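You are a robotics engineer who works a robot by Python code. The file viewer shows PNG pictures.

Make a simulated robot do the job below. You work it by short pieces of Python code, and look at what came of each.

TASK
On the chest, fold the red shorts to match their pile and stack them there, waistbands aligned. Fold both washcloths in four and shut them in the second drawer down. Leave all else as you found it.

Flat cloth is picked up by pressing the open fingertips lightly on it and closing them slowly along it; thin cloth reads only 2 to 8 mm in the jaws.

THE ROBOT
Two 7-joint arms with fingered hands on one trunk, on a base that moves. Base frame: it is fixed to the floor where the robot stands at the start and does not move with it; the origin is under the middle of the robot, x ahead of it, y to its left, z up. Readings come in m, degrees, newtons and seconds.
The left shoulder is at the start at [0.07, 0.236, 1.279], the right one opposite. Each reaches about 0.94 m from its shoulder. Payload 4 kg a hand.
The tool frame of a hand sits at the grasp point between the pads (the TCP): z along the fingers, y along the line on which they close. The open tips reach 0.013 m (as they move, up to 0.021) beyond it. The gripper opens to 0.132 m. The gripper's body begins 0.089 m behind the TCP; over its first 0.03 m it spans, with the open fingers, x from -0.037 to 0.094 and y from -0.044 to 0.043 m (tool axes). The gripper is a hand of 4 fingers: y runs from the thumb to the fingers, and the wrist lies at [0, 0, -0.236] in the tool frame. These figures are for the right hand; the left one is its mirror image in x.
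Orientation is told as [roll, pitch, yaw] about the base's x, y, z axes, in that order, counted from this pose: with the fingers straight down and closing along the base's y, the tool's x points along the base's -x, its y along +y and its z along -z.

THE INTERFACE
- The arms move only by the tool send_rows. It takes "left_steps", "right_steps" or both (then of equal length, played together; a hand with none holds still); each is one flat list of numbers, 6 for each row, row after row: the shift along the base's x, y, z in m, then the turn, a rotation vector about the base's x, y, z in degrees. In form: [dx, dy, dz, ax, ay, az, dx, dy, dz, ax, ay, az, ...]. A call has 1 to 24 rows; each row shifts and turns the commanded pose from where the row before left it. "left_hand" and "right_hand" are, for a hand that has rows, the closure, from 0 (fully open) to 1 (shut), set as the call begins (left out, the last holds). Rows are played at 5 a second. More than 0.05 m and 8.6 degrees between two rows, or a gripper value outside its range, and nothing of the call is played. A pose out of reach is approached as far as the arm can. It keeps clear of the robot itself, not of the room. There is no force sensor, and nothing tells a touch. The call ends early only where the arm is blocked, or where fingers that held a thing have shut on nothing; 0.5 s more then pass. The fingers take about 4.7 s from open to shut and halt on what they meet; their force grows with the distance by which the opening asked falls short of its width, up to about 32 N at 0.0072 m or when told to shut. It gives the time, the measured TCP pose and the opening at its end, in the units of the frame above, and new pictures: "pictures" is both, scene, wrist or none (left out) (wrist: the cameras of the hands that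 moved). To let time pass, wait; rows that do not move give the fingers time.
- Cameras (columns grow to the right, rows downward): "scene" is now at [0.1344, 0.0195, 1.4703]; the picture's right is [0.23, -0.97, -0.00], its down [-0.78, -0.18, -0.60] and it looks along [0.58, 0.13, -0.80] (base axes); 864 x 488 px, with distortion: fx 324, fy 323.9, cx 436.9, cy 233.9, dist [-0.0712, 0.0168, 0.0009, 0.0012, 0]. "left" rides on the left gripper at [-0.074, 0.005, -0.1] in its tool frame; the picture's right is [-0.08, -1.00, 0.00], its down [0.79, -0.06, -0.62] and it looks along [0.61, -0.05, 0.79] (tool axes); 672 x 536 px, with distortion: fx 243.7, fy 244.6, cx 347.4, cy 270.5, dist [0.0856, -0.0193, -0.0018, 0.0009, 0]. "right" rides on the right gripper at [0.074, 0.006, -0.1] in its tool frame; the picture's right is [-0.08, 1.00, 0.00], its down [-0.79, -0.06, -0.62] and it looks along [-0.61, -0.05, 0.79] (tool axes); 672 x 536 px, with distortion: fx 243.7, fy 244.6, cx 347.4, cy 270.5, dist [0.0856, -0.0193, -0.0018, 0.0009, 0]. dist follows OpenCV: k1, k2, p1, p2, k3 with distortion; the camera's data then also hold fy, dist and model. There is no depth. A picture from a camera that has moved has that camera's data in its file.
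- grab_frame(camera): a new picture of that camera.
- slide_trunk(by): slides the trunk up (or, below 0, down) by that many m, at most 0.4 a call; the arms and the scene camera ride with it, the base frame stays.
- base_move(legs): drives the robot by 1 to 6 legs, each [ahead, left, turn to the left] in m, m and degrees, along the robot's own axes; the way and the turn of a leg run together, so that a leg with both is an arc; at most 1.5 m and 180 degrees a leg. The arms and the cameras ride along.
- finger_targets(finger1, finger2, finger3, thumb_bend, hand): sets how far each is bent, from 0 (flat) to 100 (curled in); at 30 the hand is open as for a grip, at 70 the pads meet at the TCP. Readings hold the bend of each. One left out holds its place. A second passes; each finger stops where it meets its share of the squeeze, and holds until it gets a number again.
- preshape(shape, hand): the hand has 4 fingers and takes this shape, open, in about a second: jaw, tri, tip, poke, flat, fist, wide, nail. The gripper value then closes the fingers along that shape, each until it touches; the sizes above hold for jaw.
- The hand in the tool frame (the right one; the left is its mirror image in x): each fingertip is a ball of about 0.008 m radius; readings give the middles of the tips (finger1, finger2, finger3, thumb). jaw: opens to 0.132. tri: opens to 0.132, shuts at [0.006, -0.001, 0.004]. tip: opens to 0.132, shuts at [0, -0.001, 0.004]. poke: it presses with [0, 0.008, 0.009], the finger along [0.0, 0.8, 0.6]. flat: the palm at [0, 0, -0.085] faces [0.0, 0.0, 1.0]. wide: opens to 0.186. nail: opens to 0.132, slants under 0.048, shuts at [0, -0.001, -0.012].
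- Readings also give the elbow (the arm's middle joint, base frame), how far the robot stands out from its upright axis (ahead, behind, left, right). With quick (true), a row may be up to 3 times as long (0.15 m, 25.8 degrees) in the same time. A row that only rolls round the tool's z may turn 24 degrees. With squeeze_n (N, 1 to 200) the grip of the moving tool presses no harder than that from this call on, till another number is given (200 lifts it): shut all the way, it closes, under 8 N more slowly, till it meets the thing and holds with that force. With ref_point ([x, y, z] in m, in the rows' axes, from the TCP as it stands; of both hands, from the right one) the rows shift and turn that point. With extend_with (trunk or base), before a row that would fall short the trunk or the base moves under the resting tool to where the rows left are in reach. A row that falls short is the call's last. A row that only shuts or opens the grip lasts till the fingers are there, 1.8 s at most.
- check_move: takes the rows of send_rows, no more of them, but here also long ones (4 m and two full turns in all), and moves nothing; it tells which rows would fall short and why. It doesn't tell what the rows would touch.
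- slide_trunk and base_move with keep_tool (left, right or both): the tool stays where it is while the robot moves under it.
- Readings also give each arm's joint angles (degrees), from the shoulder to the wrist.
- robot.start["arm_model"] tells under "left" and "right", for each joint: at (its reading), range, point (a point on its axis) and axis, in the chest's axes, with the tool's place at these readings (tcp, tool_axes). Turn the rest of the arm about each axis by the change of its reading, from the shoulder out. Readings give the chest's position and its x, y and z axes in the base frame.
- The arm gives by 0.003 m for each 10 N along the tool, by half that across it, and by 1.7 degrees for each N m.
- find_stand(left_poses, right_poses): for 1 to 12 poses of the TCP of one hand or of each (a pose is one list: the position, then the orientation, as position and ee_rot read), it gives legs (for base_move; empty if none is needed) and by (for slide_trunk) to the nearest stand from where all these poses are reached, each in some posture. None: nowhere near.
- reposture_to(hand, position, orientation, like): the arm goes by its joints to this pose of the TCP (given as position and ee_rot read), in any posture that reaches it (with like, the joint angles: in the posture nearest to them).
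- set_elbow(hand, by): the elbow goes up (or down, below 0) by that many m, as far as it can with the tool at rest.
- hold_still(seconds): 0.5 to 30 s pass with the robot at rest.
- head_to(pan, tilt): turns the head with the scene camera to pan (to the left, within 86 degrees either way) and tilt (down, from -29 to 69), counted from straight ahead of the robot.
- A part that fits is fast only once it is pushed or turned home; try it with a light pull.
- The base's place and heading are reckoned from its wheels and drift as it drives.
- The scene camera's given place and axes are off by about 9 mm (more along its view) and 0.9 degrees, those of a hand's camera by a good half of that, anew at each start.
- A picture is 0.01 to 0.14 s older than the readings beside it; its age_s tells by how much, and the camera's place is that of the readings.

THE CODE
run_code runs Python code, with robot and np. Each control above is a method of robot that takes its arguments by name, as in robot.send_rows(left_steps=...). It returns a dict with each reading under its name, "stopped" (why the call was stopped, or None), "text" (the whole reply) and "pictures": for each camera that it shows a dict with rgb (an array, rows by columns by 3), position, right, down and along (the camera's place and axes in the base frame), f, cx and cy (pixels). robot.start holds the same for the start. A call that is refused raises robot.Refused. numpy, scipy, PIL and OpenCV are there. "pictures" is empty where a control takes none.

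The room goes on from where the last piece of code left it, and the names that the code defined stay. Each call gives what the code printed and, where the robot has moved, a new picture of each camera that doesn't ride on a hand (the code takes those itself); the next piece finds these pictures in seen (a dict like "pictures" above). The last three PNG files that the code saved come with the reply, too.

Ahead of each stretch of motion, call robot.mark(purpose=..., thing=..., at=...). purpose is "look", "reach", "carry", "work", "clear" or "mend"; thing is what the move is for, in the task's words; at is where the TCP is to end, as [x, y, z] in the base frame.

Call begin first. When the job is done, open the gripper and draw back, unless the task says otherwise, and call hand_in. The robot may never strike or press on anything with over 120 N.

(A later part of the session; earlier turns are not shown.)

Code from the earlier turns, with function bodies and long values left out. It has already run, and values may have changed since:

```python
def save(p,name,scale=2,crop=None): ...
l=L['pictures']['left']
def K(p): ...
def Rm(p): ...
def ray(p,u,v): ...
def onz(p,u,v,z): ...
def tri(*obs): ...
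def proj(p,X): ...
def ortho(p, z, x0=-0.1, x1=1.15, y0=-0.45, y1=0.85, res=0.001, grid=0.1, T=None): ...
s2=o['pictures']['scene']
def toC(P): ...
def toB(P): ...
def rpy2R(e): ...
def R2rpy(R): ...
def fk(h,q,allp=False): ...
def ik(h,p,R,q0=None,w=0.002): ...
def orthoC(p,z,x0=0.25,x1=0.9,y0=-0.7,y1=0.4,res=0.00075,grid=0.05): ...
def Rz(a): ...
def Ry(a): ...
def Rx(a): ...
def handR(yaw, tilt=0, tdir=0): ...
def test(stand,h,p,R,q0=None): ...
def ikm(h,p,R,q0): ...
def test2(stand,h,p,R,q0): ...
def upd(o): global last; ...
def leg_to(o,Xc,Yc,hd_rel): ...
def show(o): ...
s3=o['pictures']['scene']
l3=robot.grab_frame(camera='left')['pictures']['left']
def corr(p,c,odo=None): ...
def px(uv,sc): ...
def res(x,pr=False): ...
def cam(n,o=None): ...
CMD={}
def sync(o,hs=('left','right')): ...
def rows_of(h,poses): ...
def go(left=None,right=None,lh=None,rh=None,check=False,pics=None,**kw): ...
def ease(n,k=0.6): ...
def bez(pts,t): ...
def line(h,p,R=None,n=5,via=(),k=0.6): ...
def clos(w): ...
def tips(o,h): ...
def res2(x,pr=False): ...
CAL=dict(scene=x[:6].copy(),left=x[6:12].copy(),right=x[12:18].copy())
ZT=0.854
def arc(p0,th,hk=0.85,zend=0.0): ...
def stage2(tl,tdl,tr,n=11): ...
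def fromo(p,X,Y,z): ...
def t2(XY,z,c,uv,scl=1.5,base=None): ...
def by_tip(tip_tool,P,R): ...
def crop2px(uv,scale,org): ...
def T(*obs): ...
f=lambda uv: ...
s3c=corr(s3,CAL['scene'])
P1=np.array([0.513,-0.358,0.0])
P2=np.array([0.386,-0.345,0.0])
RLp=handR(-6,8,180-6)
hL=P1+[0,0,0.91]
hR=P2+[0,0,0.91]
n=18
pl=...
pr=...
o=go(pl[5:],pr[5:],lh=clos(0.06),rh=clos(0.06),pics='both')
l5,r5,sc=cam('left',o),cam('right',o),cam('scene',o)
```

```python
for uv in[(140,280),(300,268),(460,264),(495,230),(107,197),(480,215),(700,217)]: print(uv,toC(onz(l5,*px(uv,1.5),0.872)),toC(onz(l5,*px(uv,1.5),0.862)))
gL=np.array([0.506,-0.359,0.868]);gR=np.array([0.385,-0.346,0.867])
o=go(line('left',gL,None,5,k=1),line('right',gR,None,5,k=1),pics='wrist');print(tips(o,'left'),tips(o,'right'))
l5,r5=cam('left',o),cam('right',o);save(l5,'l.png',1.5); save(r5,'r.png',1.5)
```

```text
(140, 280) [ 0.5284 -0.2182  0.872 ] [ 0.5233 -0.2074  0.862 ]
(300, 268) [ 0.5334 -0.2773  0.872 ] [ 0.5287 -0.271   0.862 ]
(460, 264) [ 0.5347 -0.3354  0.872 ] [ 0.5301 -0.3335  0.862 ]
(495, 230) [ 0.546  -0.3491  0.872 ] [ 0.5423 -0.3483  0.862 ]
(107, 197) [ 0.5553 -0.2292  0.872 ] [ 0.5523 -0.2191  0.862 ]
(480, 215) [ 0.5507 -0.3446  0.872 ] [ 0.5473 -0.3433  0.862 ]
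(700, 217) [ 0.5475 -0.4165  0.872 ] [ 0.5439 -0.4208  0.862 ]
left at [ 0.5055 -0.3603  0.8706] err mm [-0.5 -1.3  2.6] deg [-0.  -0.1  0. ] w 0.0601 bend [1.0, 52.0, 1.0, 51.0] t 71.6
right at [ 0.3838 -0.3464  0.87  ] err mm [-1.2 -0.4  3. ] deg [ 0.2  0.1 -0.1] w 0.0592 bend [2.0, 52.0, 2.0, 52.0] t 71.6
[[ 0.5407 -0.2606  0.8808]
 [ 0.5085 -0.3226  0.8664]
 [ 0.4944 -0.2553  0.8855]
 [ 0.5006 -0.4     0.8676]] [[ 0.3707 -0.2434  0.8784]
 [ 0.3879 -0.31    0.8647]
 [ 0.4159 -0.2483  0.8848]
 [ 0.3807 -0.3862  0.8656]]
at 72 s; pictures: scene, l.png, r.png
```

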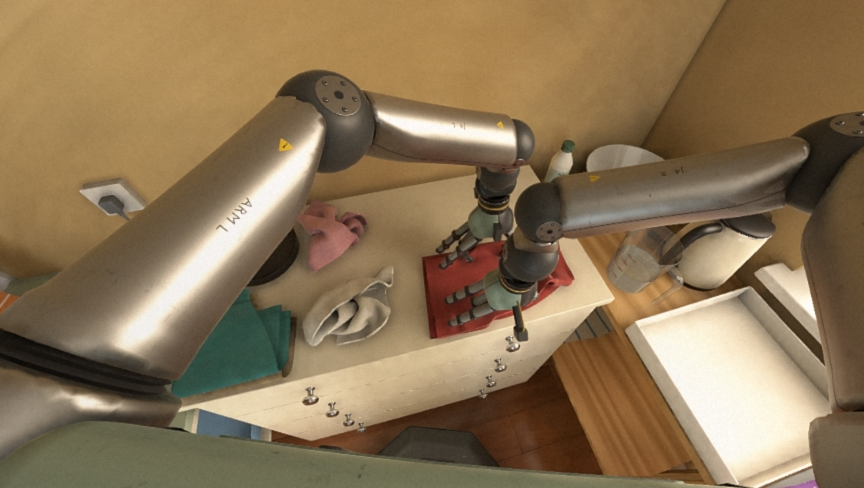

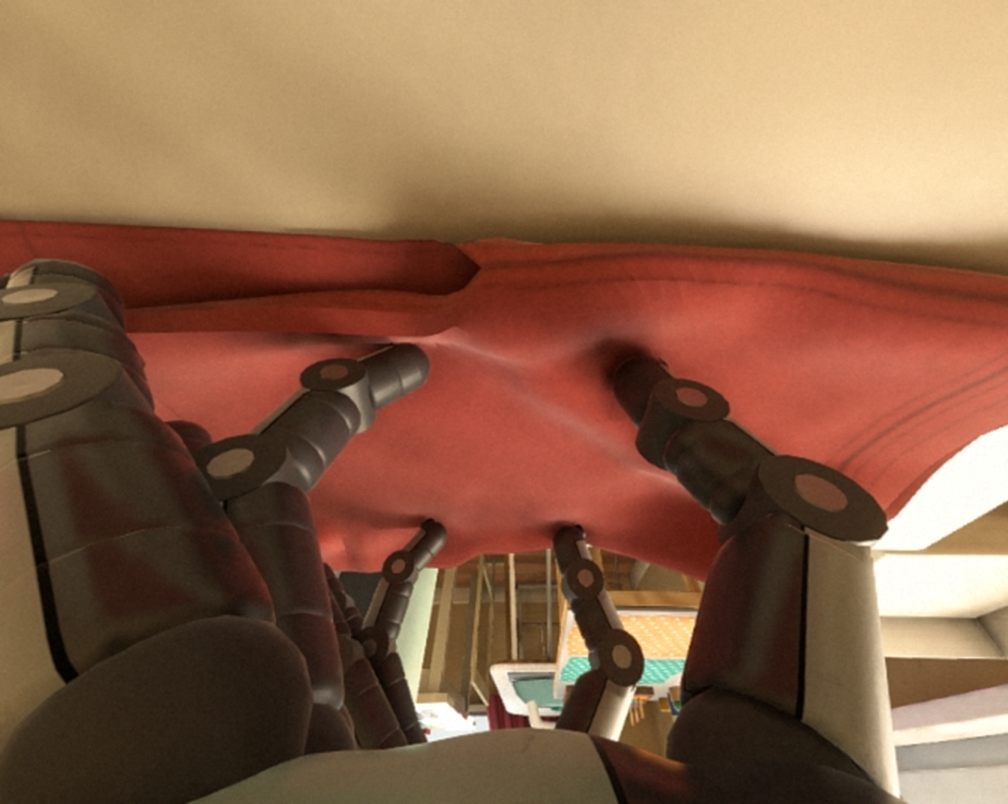

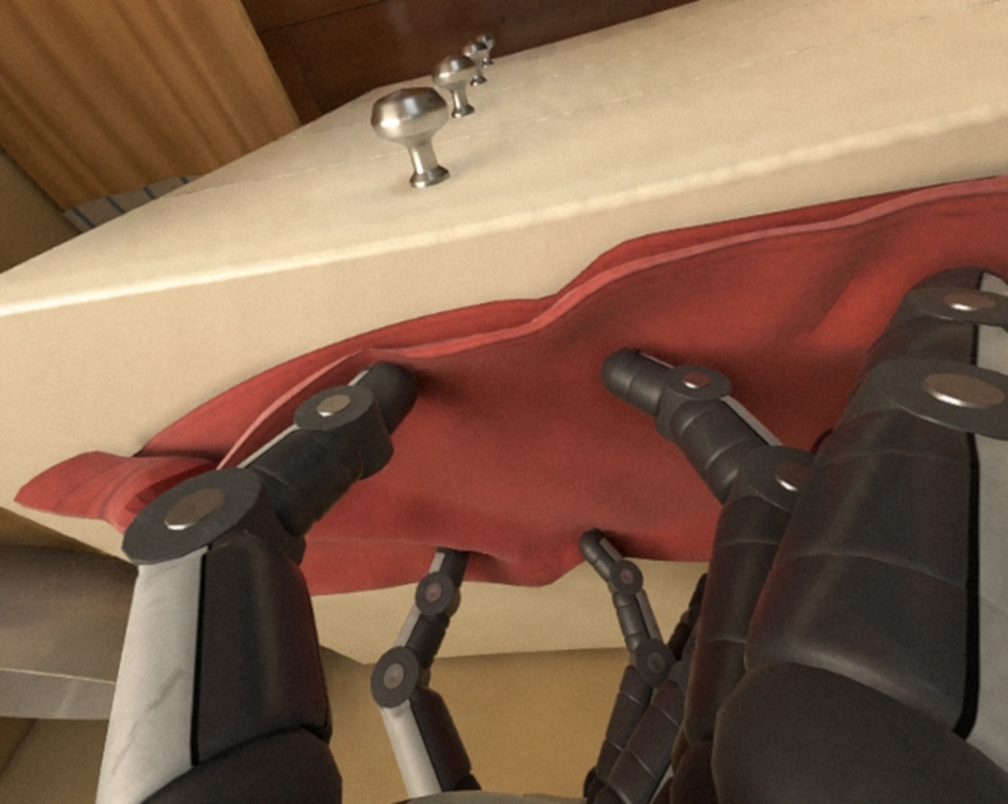

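```python
gL=gL+[0,0,-0.002];gR=gR+[0.002,0,-0.0015]
pl=[(gL,CMD['left'][1])]*13;pr=[(gR,CMD['right'][1])]*13
o=go(pl,pr,lh=1,rh=1,pics='wrist');print(o['left_fingertips'],o['right_fingertips'])
l5,r5,sc=cam('left',o),cam('right',o),cam('scene',o)
save(sc,'s.png',6,(395,185,605,345));save(l5,'l.png',1.5); save(r5,'r.png',1.5)
```

```text
left at [ 0.5056 -0.3602  0.871 ] err mm [-0.4 -1.2  5. ] deg [-0.  -0.1  0. ] w 0.0036 bend [1.0, 63.0, 1.0, 70.0] t 74.7
right at [ 0.386  -0.3456  0.8702] err mm [-1.   0.4  4.7] deg [ 0.1 -0.1  0. ] w 0.0118 bend [2.0, 65.0, 3.0, 68.0] t 74.7
[[-0.023, 0.1029, -0.0135], [0.0, 0.0193, 0.0059], [0.0238, 0.1033, -0.0117], [0.0, -0.0058, 0.005]] [[0.0226, 0.1011, -0.0113], [0.0008, 0.0171, 0.005], [-0.0233, 0.0995, -0.0103], [0.0002, -0.0129, 0.0041]]
at 75 s; pictures: scene, s.png, l.png, r.png
```

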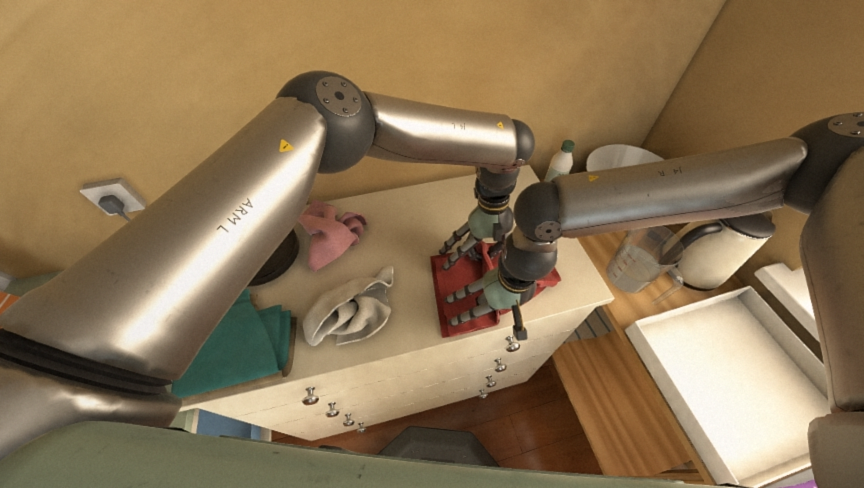

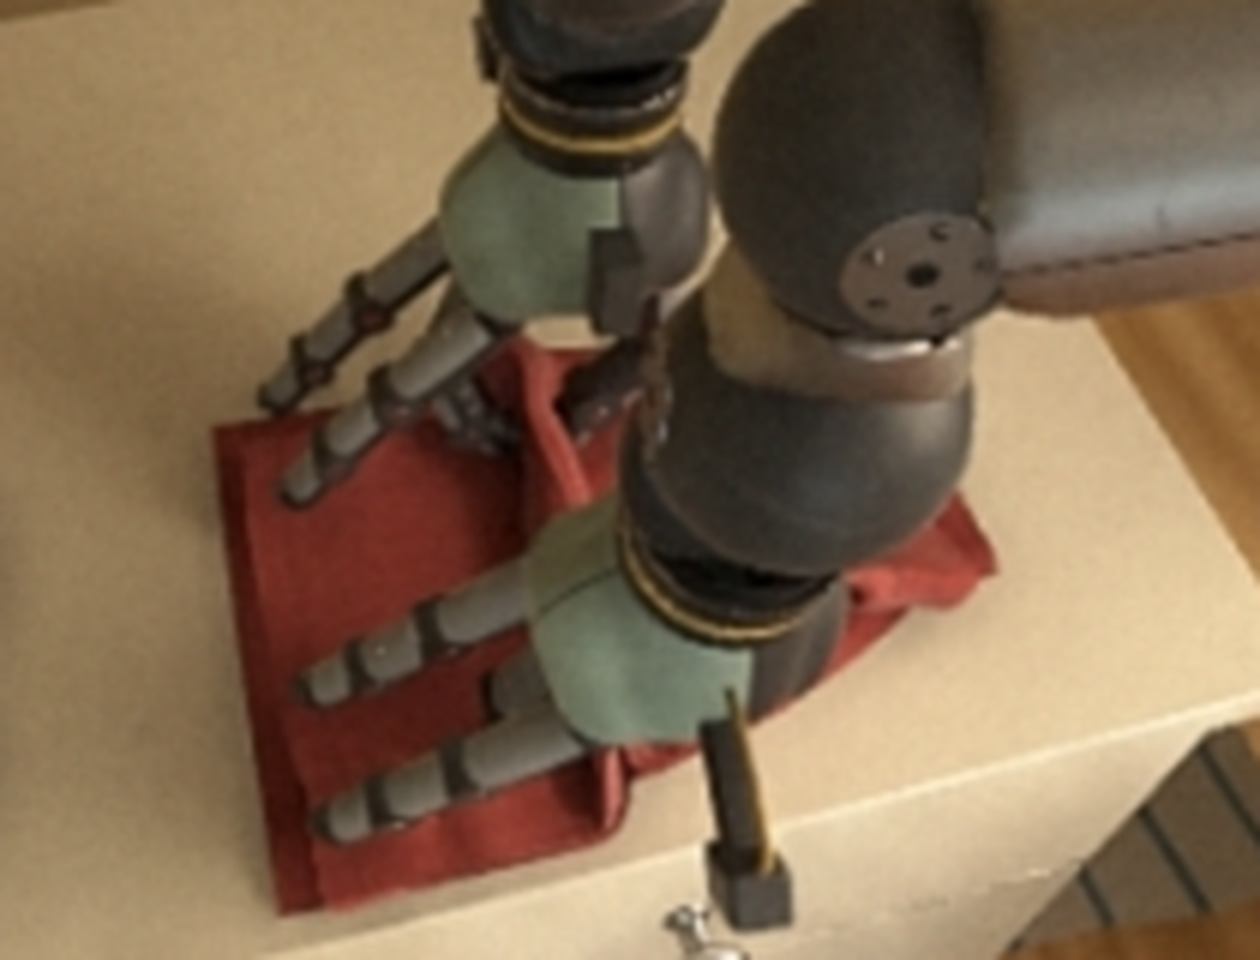

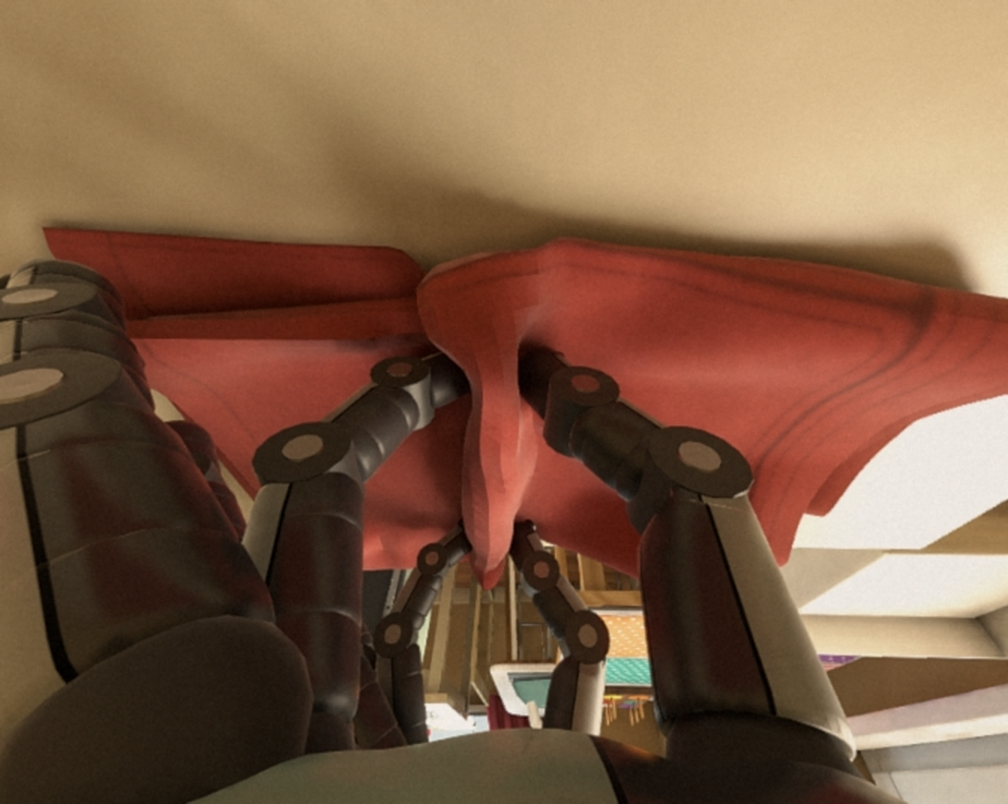

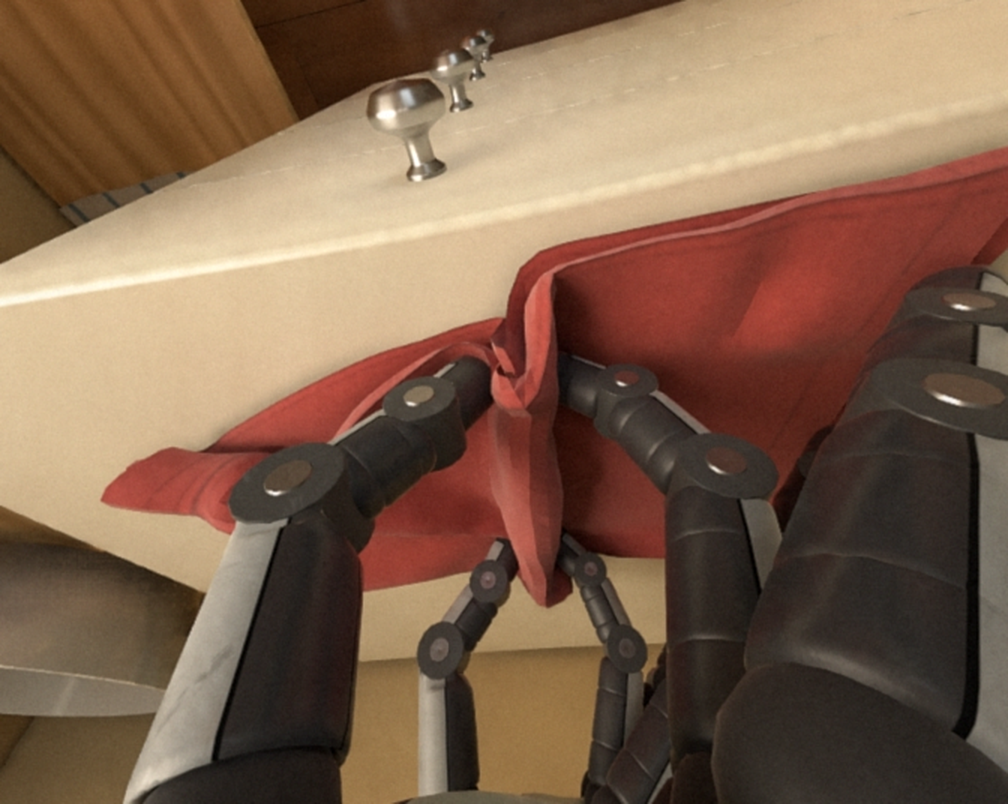

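```python
robot.mark(purpose='work',thing='the red shorts',at=list(toB(gR+[0,0,0.2])))
zs=[0.003,0.006,0.010,0.018,0.03,0.047,0.068,0.092,0.118,0.145,0.17,0.19,0.202,0.207]
pl=[(gL+[0,0,z],CMD['left'][1]) for z in zs];pr=[(gR+[0,0,z],CMD['right'][1]) for z in zs]
go(pl,pr,check=True)
o=go(pl,pr,pics='wrist');print(o['left_fingertips'],o['right_fingertips'])
l5,r5,sc=cam('left',o),cam('right',o),cam('scene',o)
save(sc,'s.png',5,(375,145,625,345));save(l5,'l.png',1.5); save(r5,'r.png',1.5)
```

```text
left_steps 14 rows, max step [0.027 0.   ]
right_steps 14 rows, max step [0.027 0.   ]
every row is in reach
left fingertips at the last pose, as now bent (base frame): [[0.579, 0.169, 1.075], [0.606, 0.093, 1.07], [0.542, 0.141, 1.081], [0.617, 0.078, 1.071]]
right fingertips at the last pose, as now bent (base frame): [[0.442, 0.072, 1.076], [0.511, 0.02, 1.07], [0.479, 0.099, 1.082], [0.524, 0.002, 1.071]]
left at [ 0.5055 -0.3612  1.0748] err mm [-0.5 -2.2  1.8] deg [-0.2 -0.1  0. ] w 0.005 bend [27.0, 66.0, 27.0, 70.0] t 78.7
right at [ 0.3854 -0.3474  1.0733] err mm [-1.6 -1.4  0.8] deg [ 0.1 -0.   0.1] w 0.0118 bend [14.0, 69.0, 26.0, 68.0] t 78.7
[[-0.023, 0.0775, 0.0037], [-0.0001, 0.0155, 0.0055], [0.022, 0.0783, 0.0038], [0.0001, -0.004, 0.003]] [[0.0235, 0.0882, -0.001], [-0.0005, 0.0118, 0.002], [-0.023, 0.0775, 0.0038], [-0.0003, -0.0098, 0.0024]]
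at 79 s; pictures: scene, s.png, l.png, r.png
```

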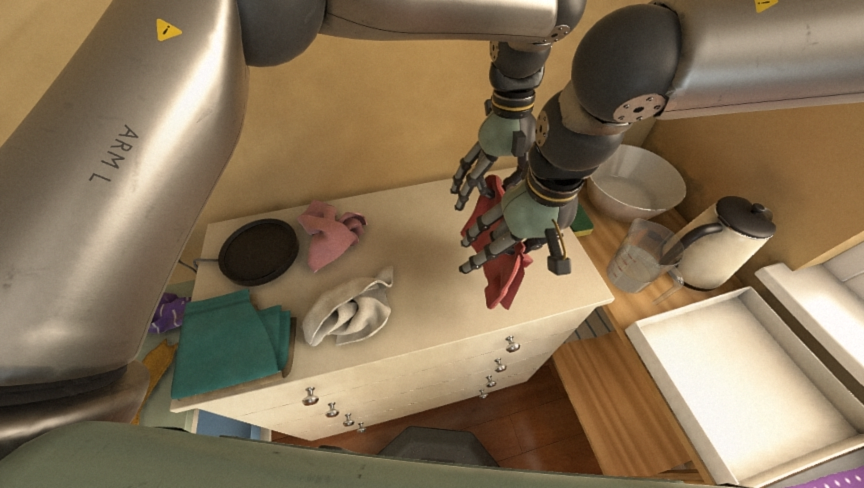

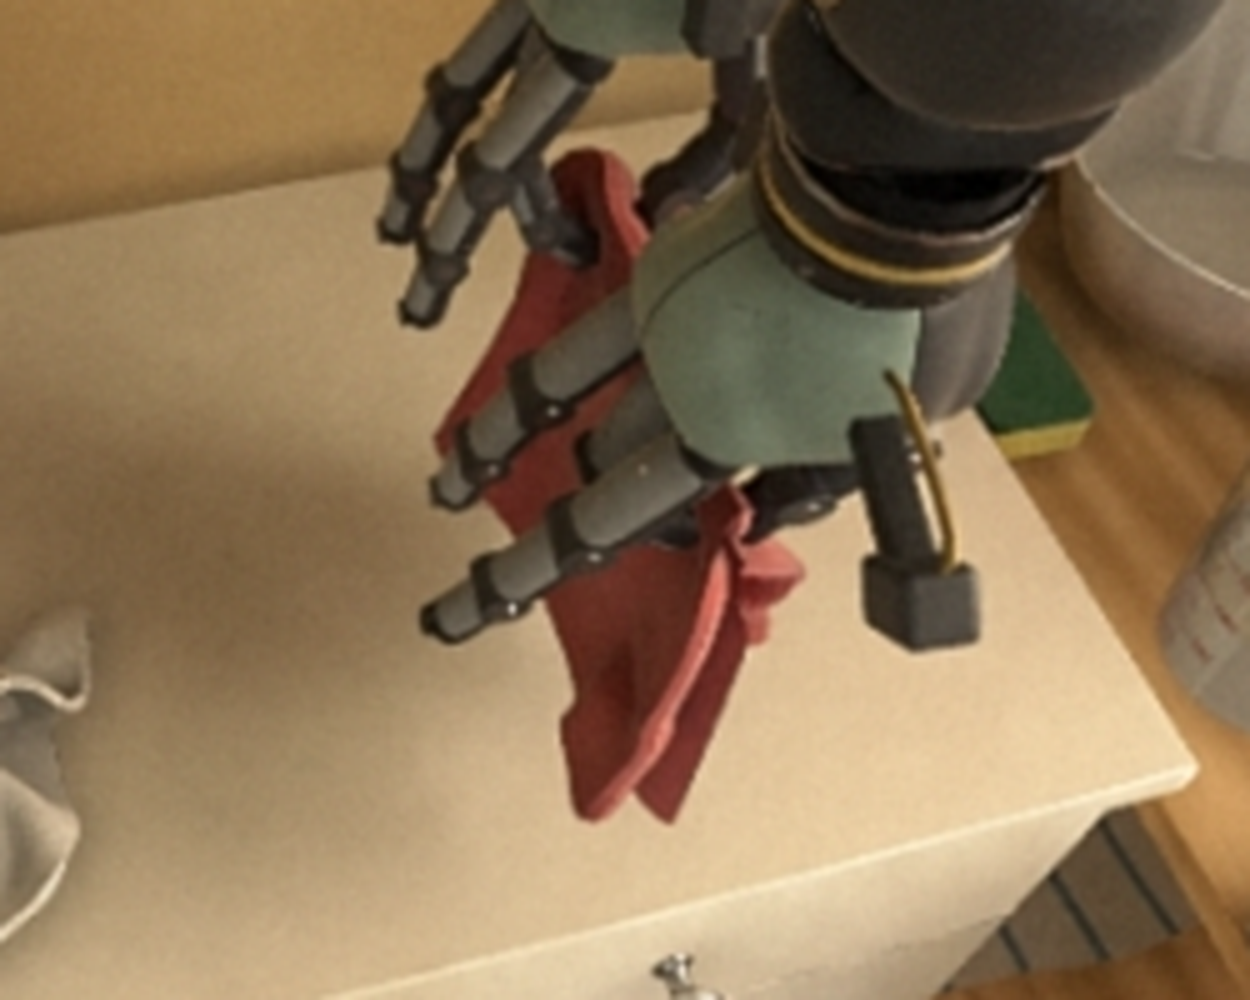

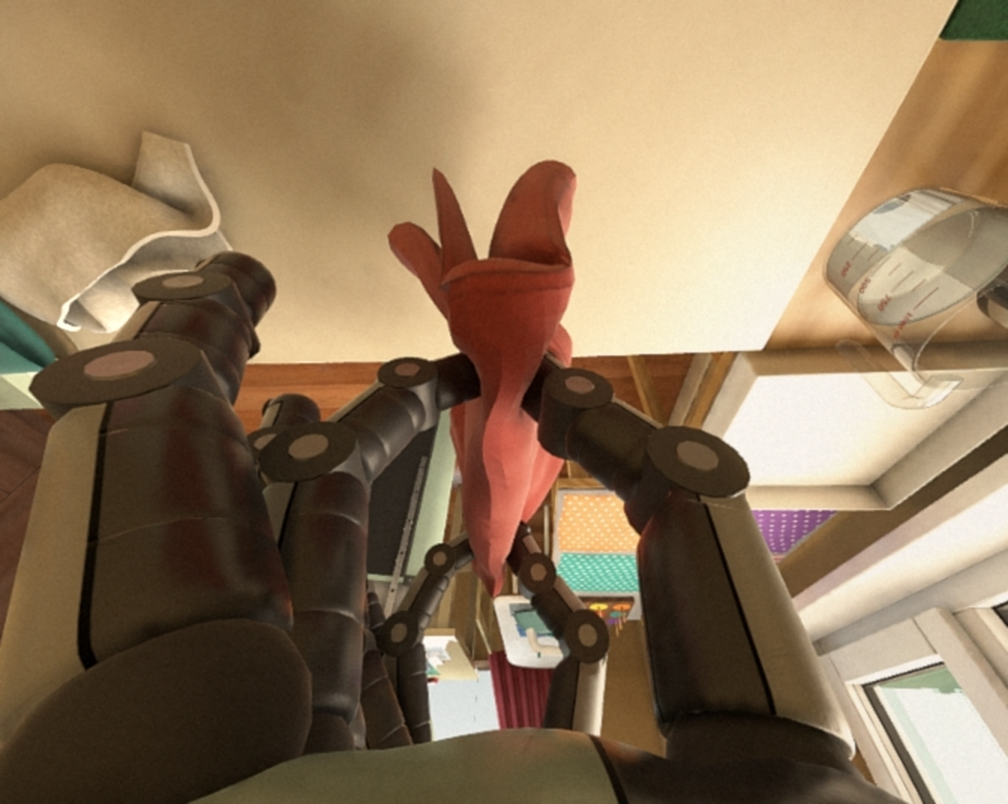

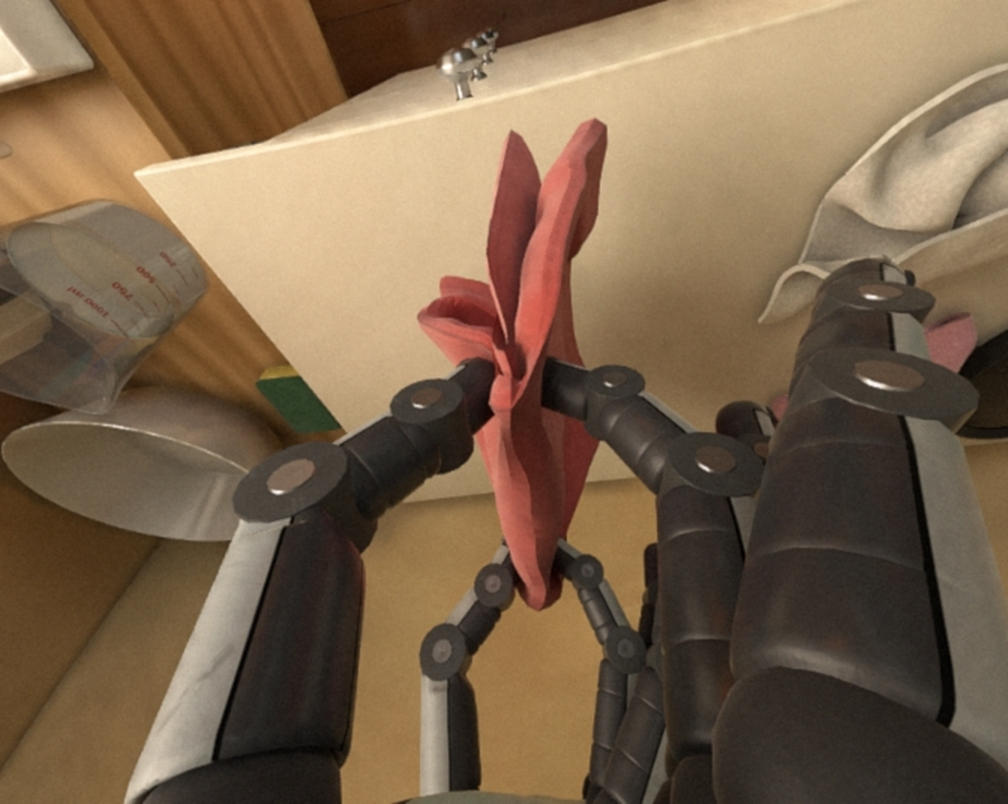

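```python
def pair(M0,M1,Qs,Ms):
    L=[(m+Q@(CMD['left'][0]-M0),Q@CMD['left'][1]) for Q,m in zip(Qs,Ms)]
    Rr=[(m+Q@(CMD['right'][0]-M0),Q@CMD['right'][1]) for Q,m in zip(Qs,Ms)]
    return L,Rr
M0=(CMD['left'][0]+CMD['right'][0])/2
stand2=np.array([-0.085,0.075]);x0_,y0_,h0=last['robot x, y, heading'];B0=toC([x0_,y0_,0]);h0-=43
M1=B0+Rz(h0)@np.array([0.50-stand2[0],0.176-stand2[1],1.095]);print(M0,M1)
n=16;us=ease(n,0.7)
Qs=[Rz(h0)@Ry(-12*u)@Rz(-h0)@Rz((95.5+h0)*u) for u in us];Ms=[M0+(M1-M0)*u+[0,0,0.01*np.sin(np.pi*u)] for u in us]
pl,pr=pair(M0,M1,Qs,Ms);go(pl,pr,check=True)
print(leg_to(last,*stand2,0))
```

```text
[ 0.4465 -0.3525  1.0728] [ 0.5974 -0.2065  1.095 ]
left_steps 16 rows, max step [0.021 6.679]
right_steps 16 rows, max step [0.019 6.679]
every row is in reach
left fingertips at the last pose, as now bent (base frame): [[0.478, 0.302, 1.074], [0.543, 0.304, 1.09], [0.494, 0.259, 1.08], [0.559, 0.312, 1.095]]
right fingertips at the last pose, as now bent (base frame): [[0.529, 0.145, 1.075], [0.59, 0.196, 1.09], [0.521, 0.192, 1.078], [0.609, 0.204, 1.095]]
[-0.12749798009285485, 0.16079101062706835, 19.7]
at 82 s; pictures: scene
```

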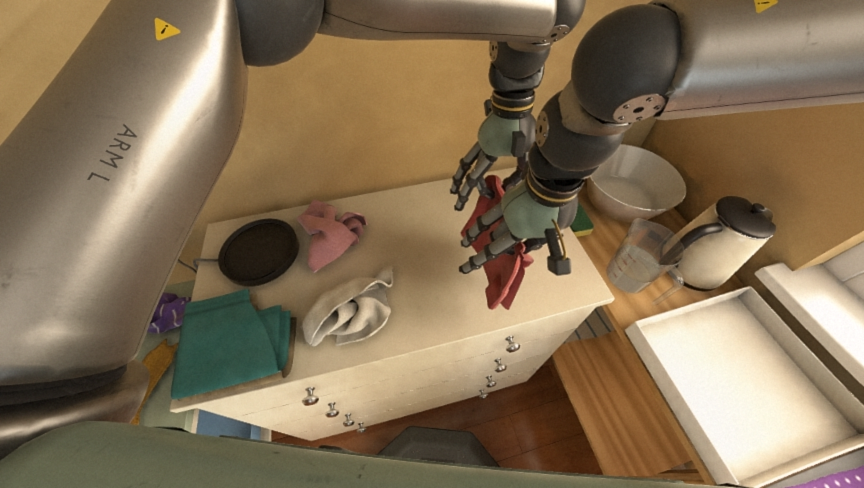

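```python
robot.mark(purpose='carry',thing='the red shorts',at=list(toB([0.385,0.116,0.903])))
o=go(pl,pr)
o=upd(robot.base_move(legs=[leg_to(last,*stand2,0)]));show(o);sync(o)
l5,r5,sc=cam('left'),cam('right'),cam('scene',o)
save(sc,'s.png',4,(250,120,600,420));save(l5,'l.png',1.5); save(r5,'r.png',1.5)
```

```text
left at [ 0.6172 -0.1518  1.0967] err mm [-1.1 -1.4  1.3] deg [ 0.2 -0.2 -0.2] w 0.005 bend [27.0, 67.0, 27.0, 70.0] t 86.2
right at [ 0.5748 -0.2632  1.0953] err mm [-1.8 -0.7  0.7] deg [-0.   0.  -0.2] w 0.012 bend [14.0, 69.0, 26.0, 68.0] t 86.2
left C [0.4974 0.2398 1.0971] rpyC [-12.2   7.6  87.8] w 0.005 bend [27.0, 67.0, 27.0, 70.0] q [119.8, 37.3, -110.1, 102.3, -70.8, 15.1, -25.6]
right C [0.4951 0.1211 1.0949] rpyC [-12.1  -7.9  91.2] w 0.012 bend [14.0, 69.0, 26.0, 68.0] q [122.6, 6.7, -114.3, 89.8, -59.8, 21.1, -3.5]
t 88.5 base C [-0.0875  0.0715] 0.4 chest z 1.2775
at 89 s; pictures: scene, s.png, l.png, r.png
```

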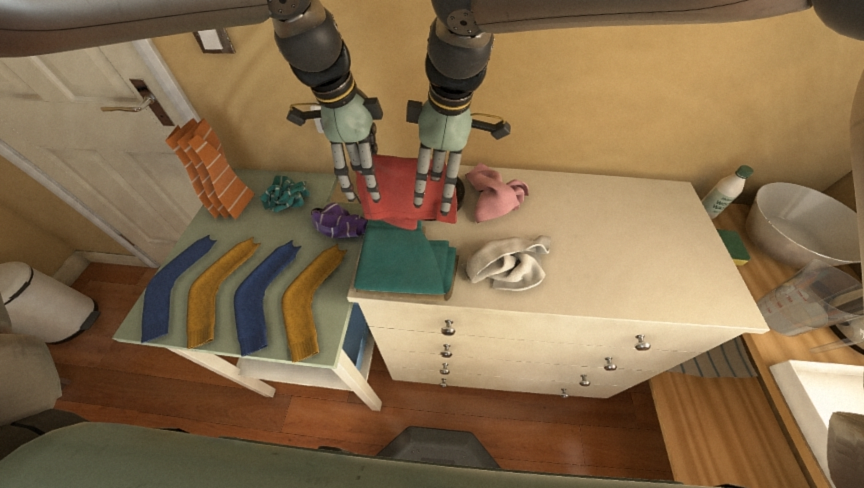

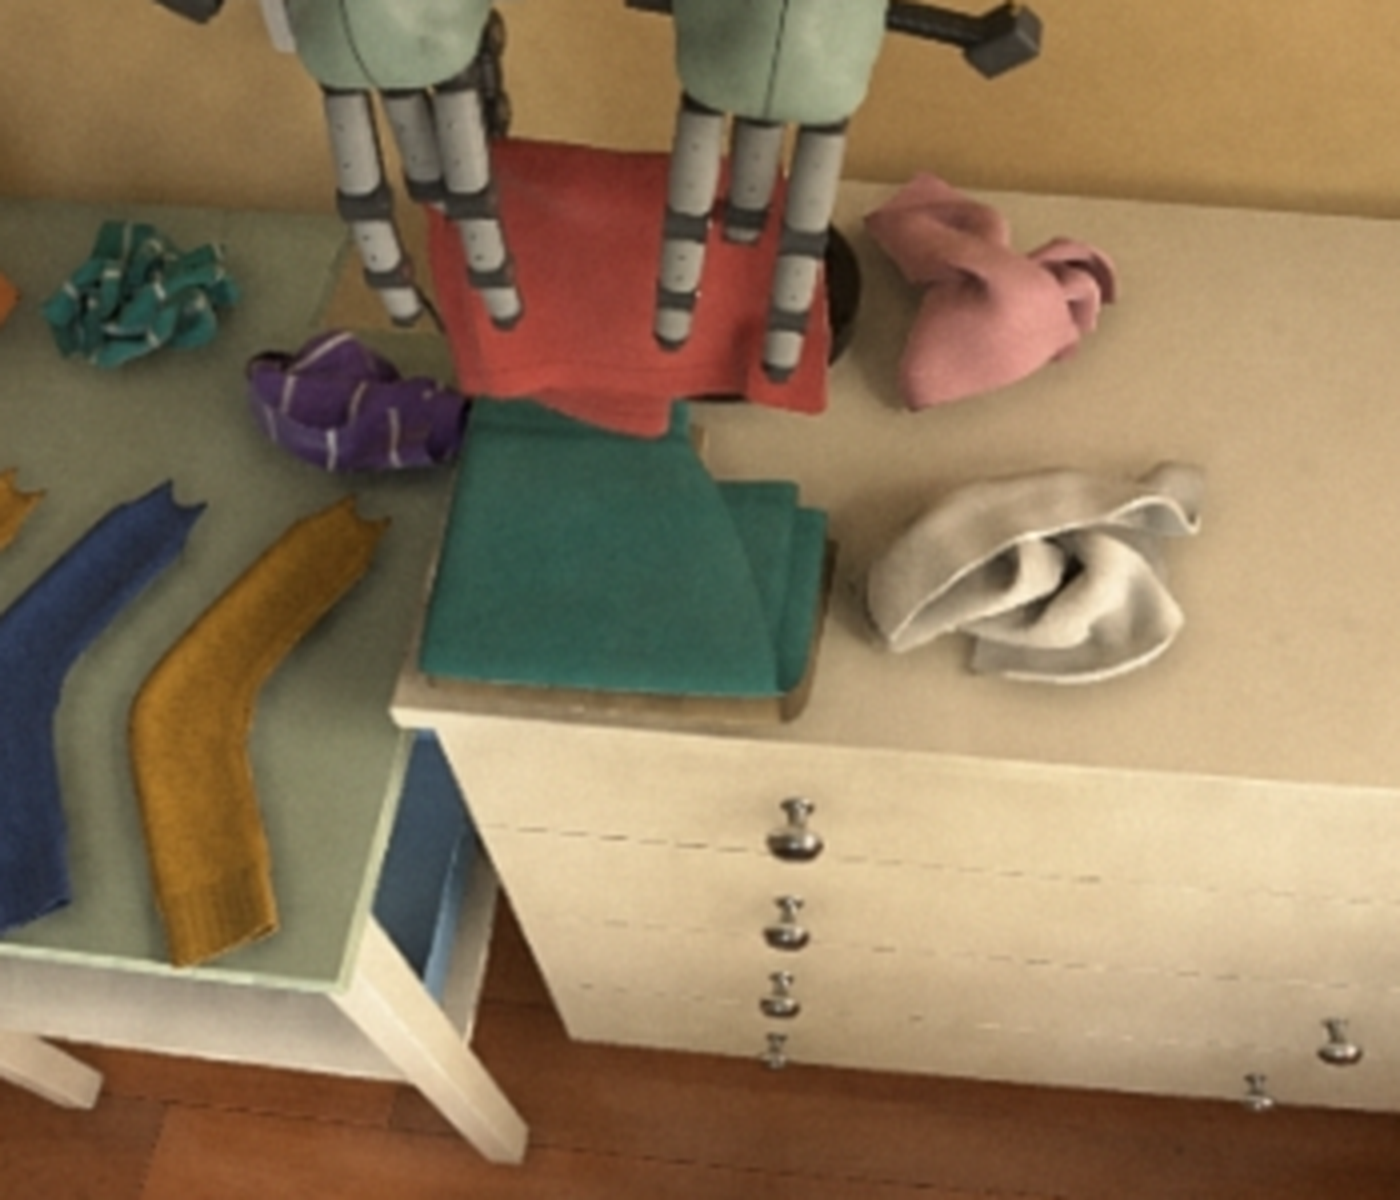

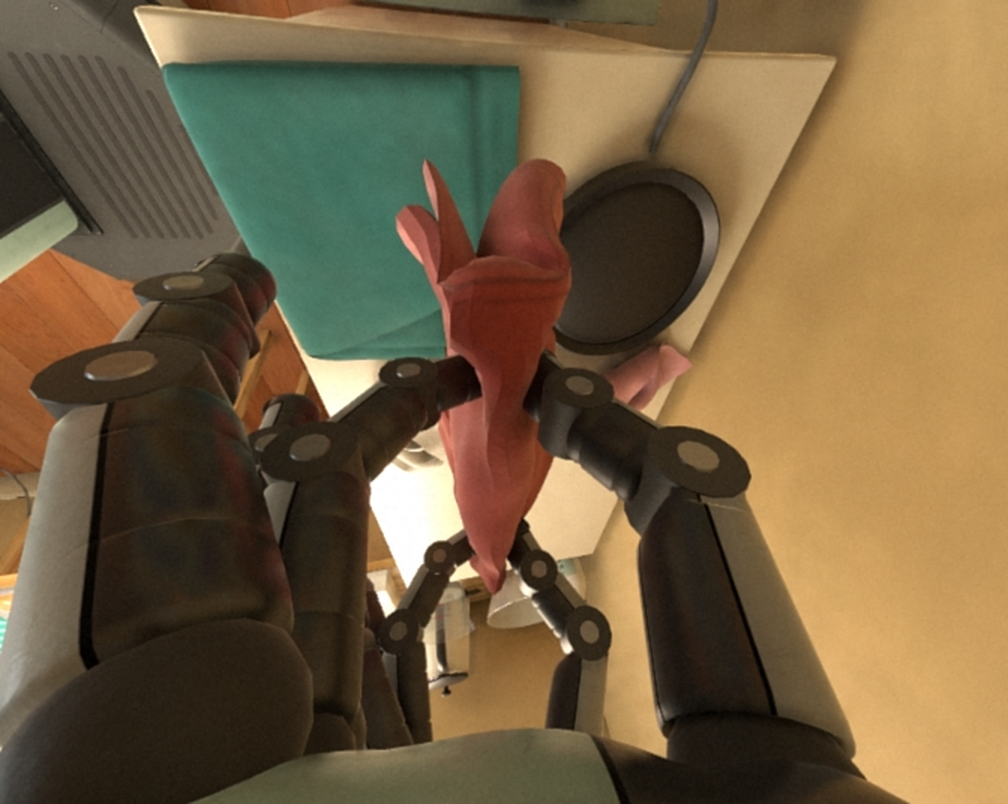

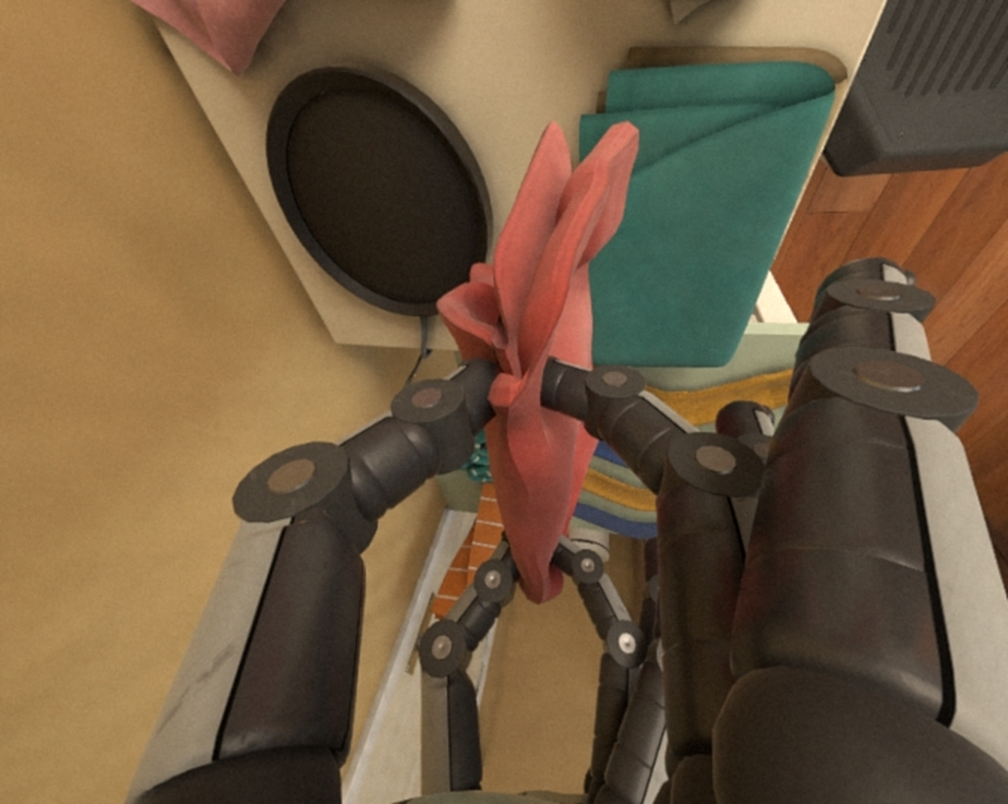

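```python
f=lambda uv:crop2px(uv,4,(250,120));g=lambda uv:px(uv,1.5)
print('pile front-left',T((sc,f((421,668))),(l5,g((163,66))),(r5,g((728,366)))))
print('pile waist-left',T((sc,f((470,398))),(l5,g((519,66)))),toC(onz(l5,*g((519,66)),0.879)))
print('teal hem1',T((sc,f((797,481))),(r5,g((580,114)))),'hem2',T((sc,f((827,510))),(r5,g((609,70)))))
print('chest FL',T((sc,f((391,710))),(l5,g((134,8)))),toC(onz(l5,*g((134,8)),ZT)),'BL',toC(onz(l5,*g((836,57)),ZT)),toC(onz(r5,*g((335,343)),ZT)))
print('FR',toC(onz(sc,768,329,ZT)),'BR',toC(onz(sc,691,182,ZT)))
print('red outer hem',T((sc,f((826,410))),(r5,g((630,124)))))
print('red waist corner',T((sc,f((663,434))),(r5,g((474,264)))))
print('red inner hem',T((sc,f((463,390))),(l5,g((403,210)))))
print('red waist fold',T((sc,f((490,392))),(l5,g((545,160)))))
```

```text
pile front-left (array([0.3507, 0.2802, 0.8798]), [0.0031, 0.0054, 0.0035])
pile waist-left (array([0.538 , 0.2952, 0.8759]), [0.0008, 0.0008]) [0.5368 0.2961 0.879 ]
teal hem1 (array([0.496 , 0.0901, 0.8746]), [0.0007, 0.0007]) hem2 (array([0.48  , 0.0719, 0.8707]), [0.0003, 0.0003])
chest FL (array([0.3363, 0.2986, 0.8559]), [0.0037, 0.0037]) [0.3337 0.3018 0.854 ] BL [0.7787 0.3055 0.854 ] [0.7929 0.2977 0.854 ]
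FR [ 0.345  -0.5948  0.854 ] BR [ 0.7915 -0.5995  0.854 ]
red outer hem (array([0.4661, 0.0774, 0.9773]), [0.0002, 0.0002])
red waist corner (array([0.5971, 0.1993, 0.8045]), [0.0201, 0.0201])
red inner hem (array([0.4586, 0.2569, 0.9851]), [0.0048, 0.0048])
red waist fold (array([0.5407, 0.2667, 0.8994]), [0.0163, 0.0163])
at 89 s; pictures: none, as the robot has not moved
```

```python
from scipy.interpolate import CubicSpline,PchipInterpolator
def spline(keys,n,k=0.4,wt=None):
    keys=np.array(keys,float);d=np.r_[0,np.cumsum(np.linalg.norm(np.diff(keys[:,:3],axis=0),axis=1)+1e-4)] if wt is None else np.array(wt,float)
    return PchipInterpolator(d/d[-1],keys)(ease(n,k))
M0=(CMD['left'][0]+CMD['right'][0])/2;print(M0)
keys=[[*M0,12],[0.555,0.183,1.06,26],[0.55,0.183,1.025,30],[0.525,0.183,1.0,30],[0.495,0.183,0.985,30],[0.46,0.183,0.972,28]]
S_=spline(keys,14)
pl,pr=pair(M0,None,[Ry(-(k[3]-12)) for k in S_],[k[:3] for k in S_]);go(pl,pr,check=True)
o=go(pl,pr,pics='both')
l5,r5,sc=cam('left',o),cam('right',o),cam('scene',o)
save(sc,'s.png',5,(300,140,540,340));save(l5,'l.png',1.5); save(r5,'r.png',1.5)
```

```text
[0.4963 0.1804 1.096 ]
left_steps 14 rows, max step [0.019 2.991]
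right_steps 14 rows, max step [0.019 2.991]
every row is in reach
left fingertips at the last pose, as now bent (base frame): [[0.11, 0.464, 0.931], [0.164, 0.483, 0.963], [0.138, 0.428, 0.936], [0.176, 0.494, 0.973]]
right fingertips at the last pose, as now bent (base frame): [[0.211, 0.334, 0.927], [0.246, 0.398, 0.963], [0.186, 0.374, 0.933], [0.259, 0.41, 0.973]]
left at [0.4607 0.242  0.9733] err mm [-0.1 -0.3 -0.1] deg [-0.2 -0.1 -0.2] w 0.0053 bend [27.0, 67.0, 27.0, 70.0] t 95.2
right at [0.4596 0.123  0.9708] err mm [ 0.4 -0.6  0.2] deg [-0.1  0.1 -0.2] w 0.012 bend [14.0, 69.0, 26.0, 68.0] t 95.2
at 95 s; pictures: scene, s.png, l.png, r.png
```

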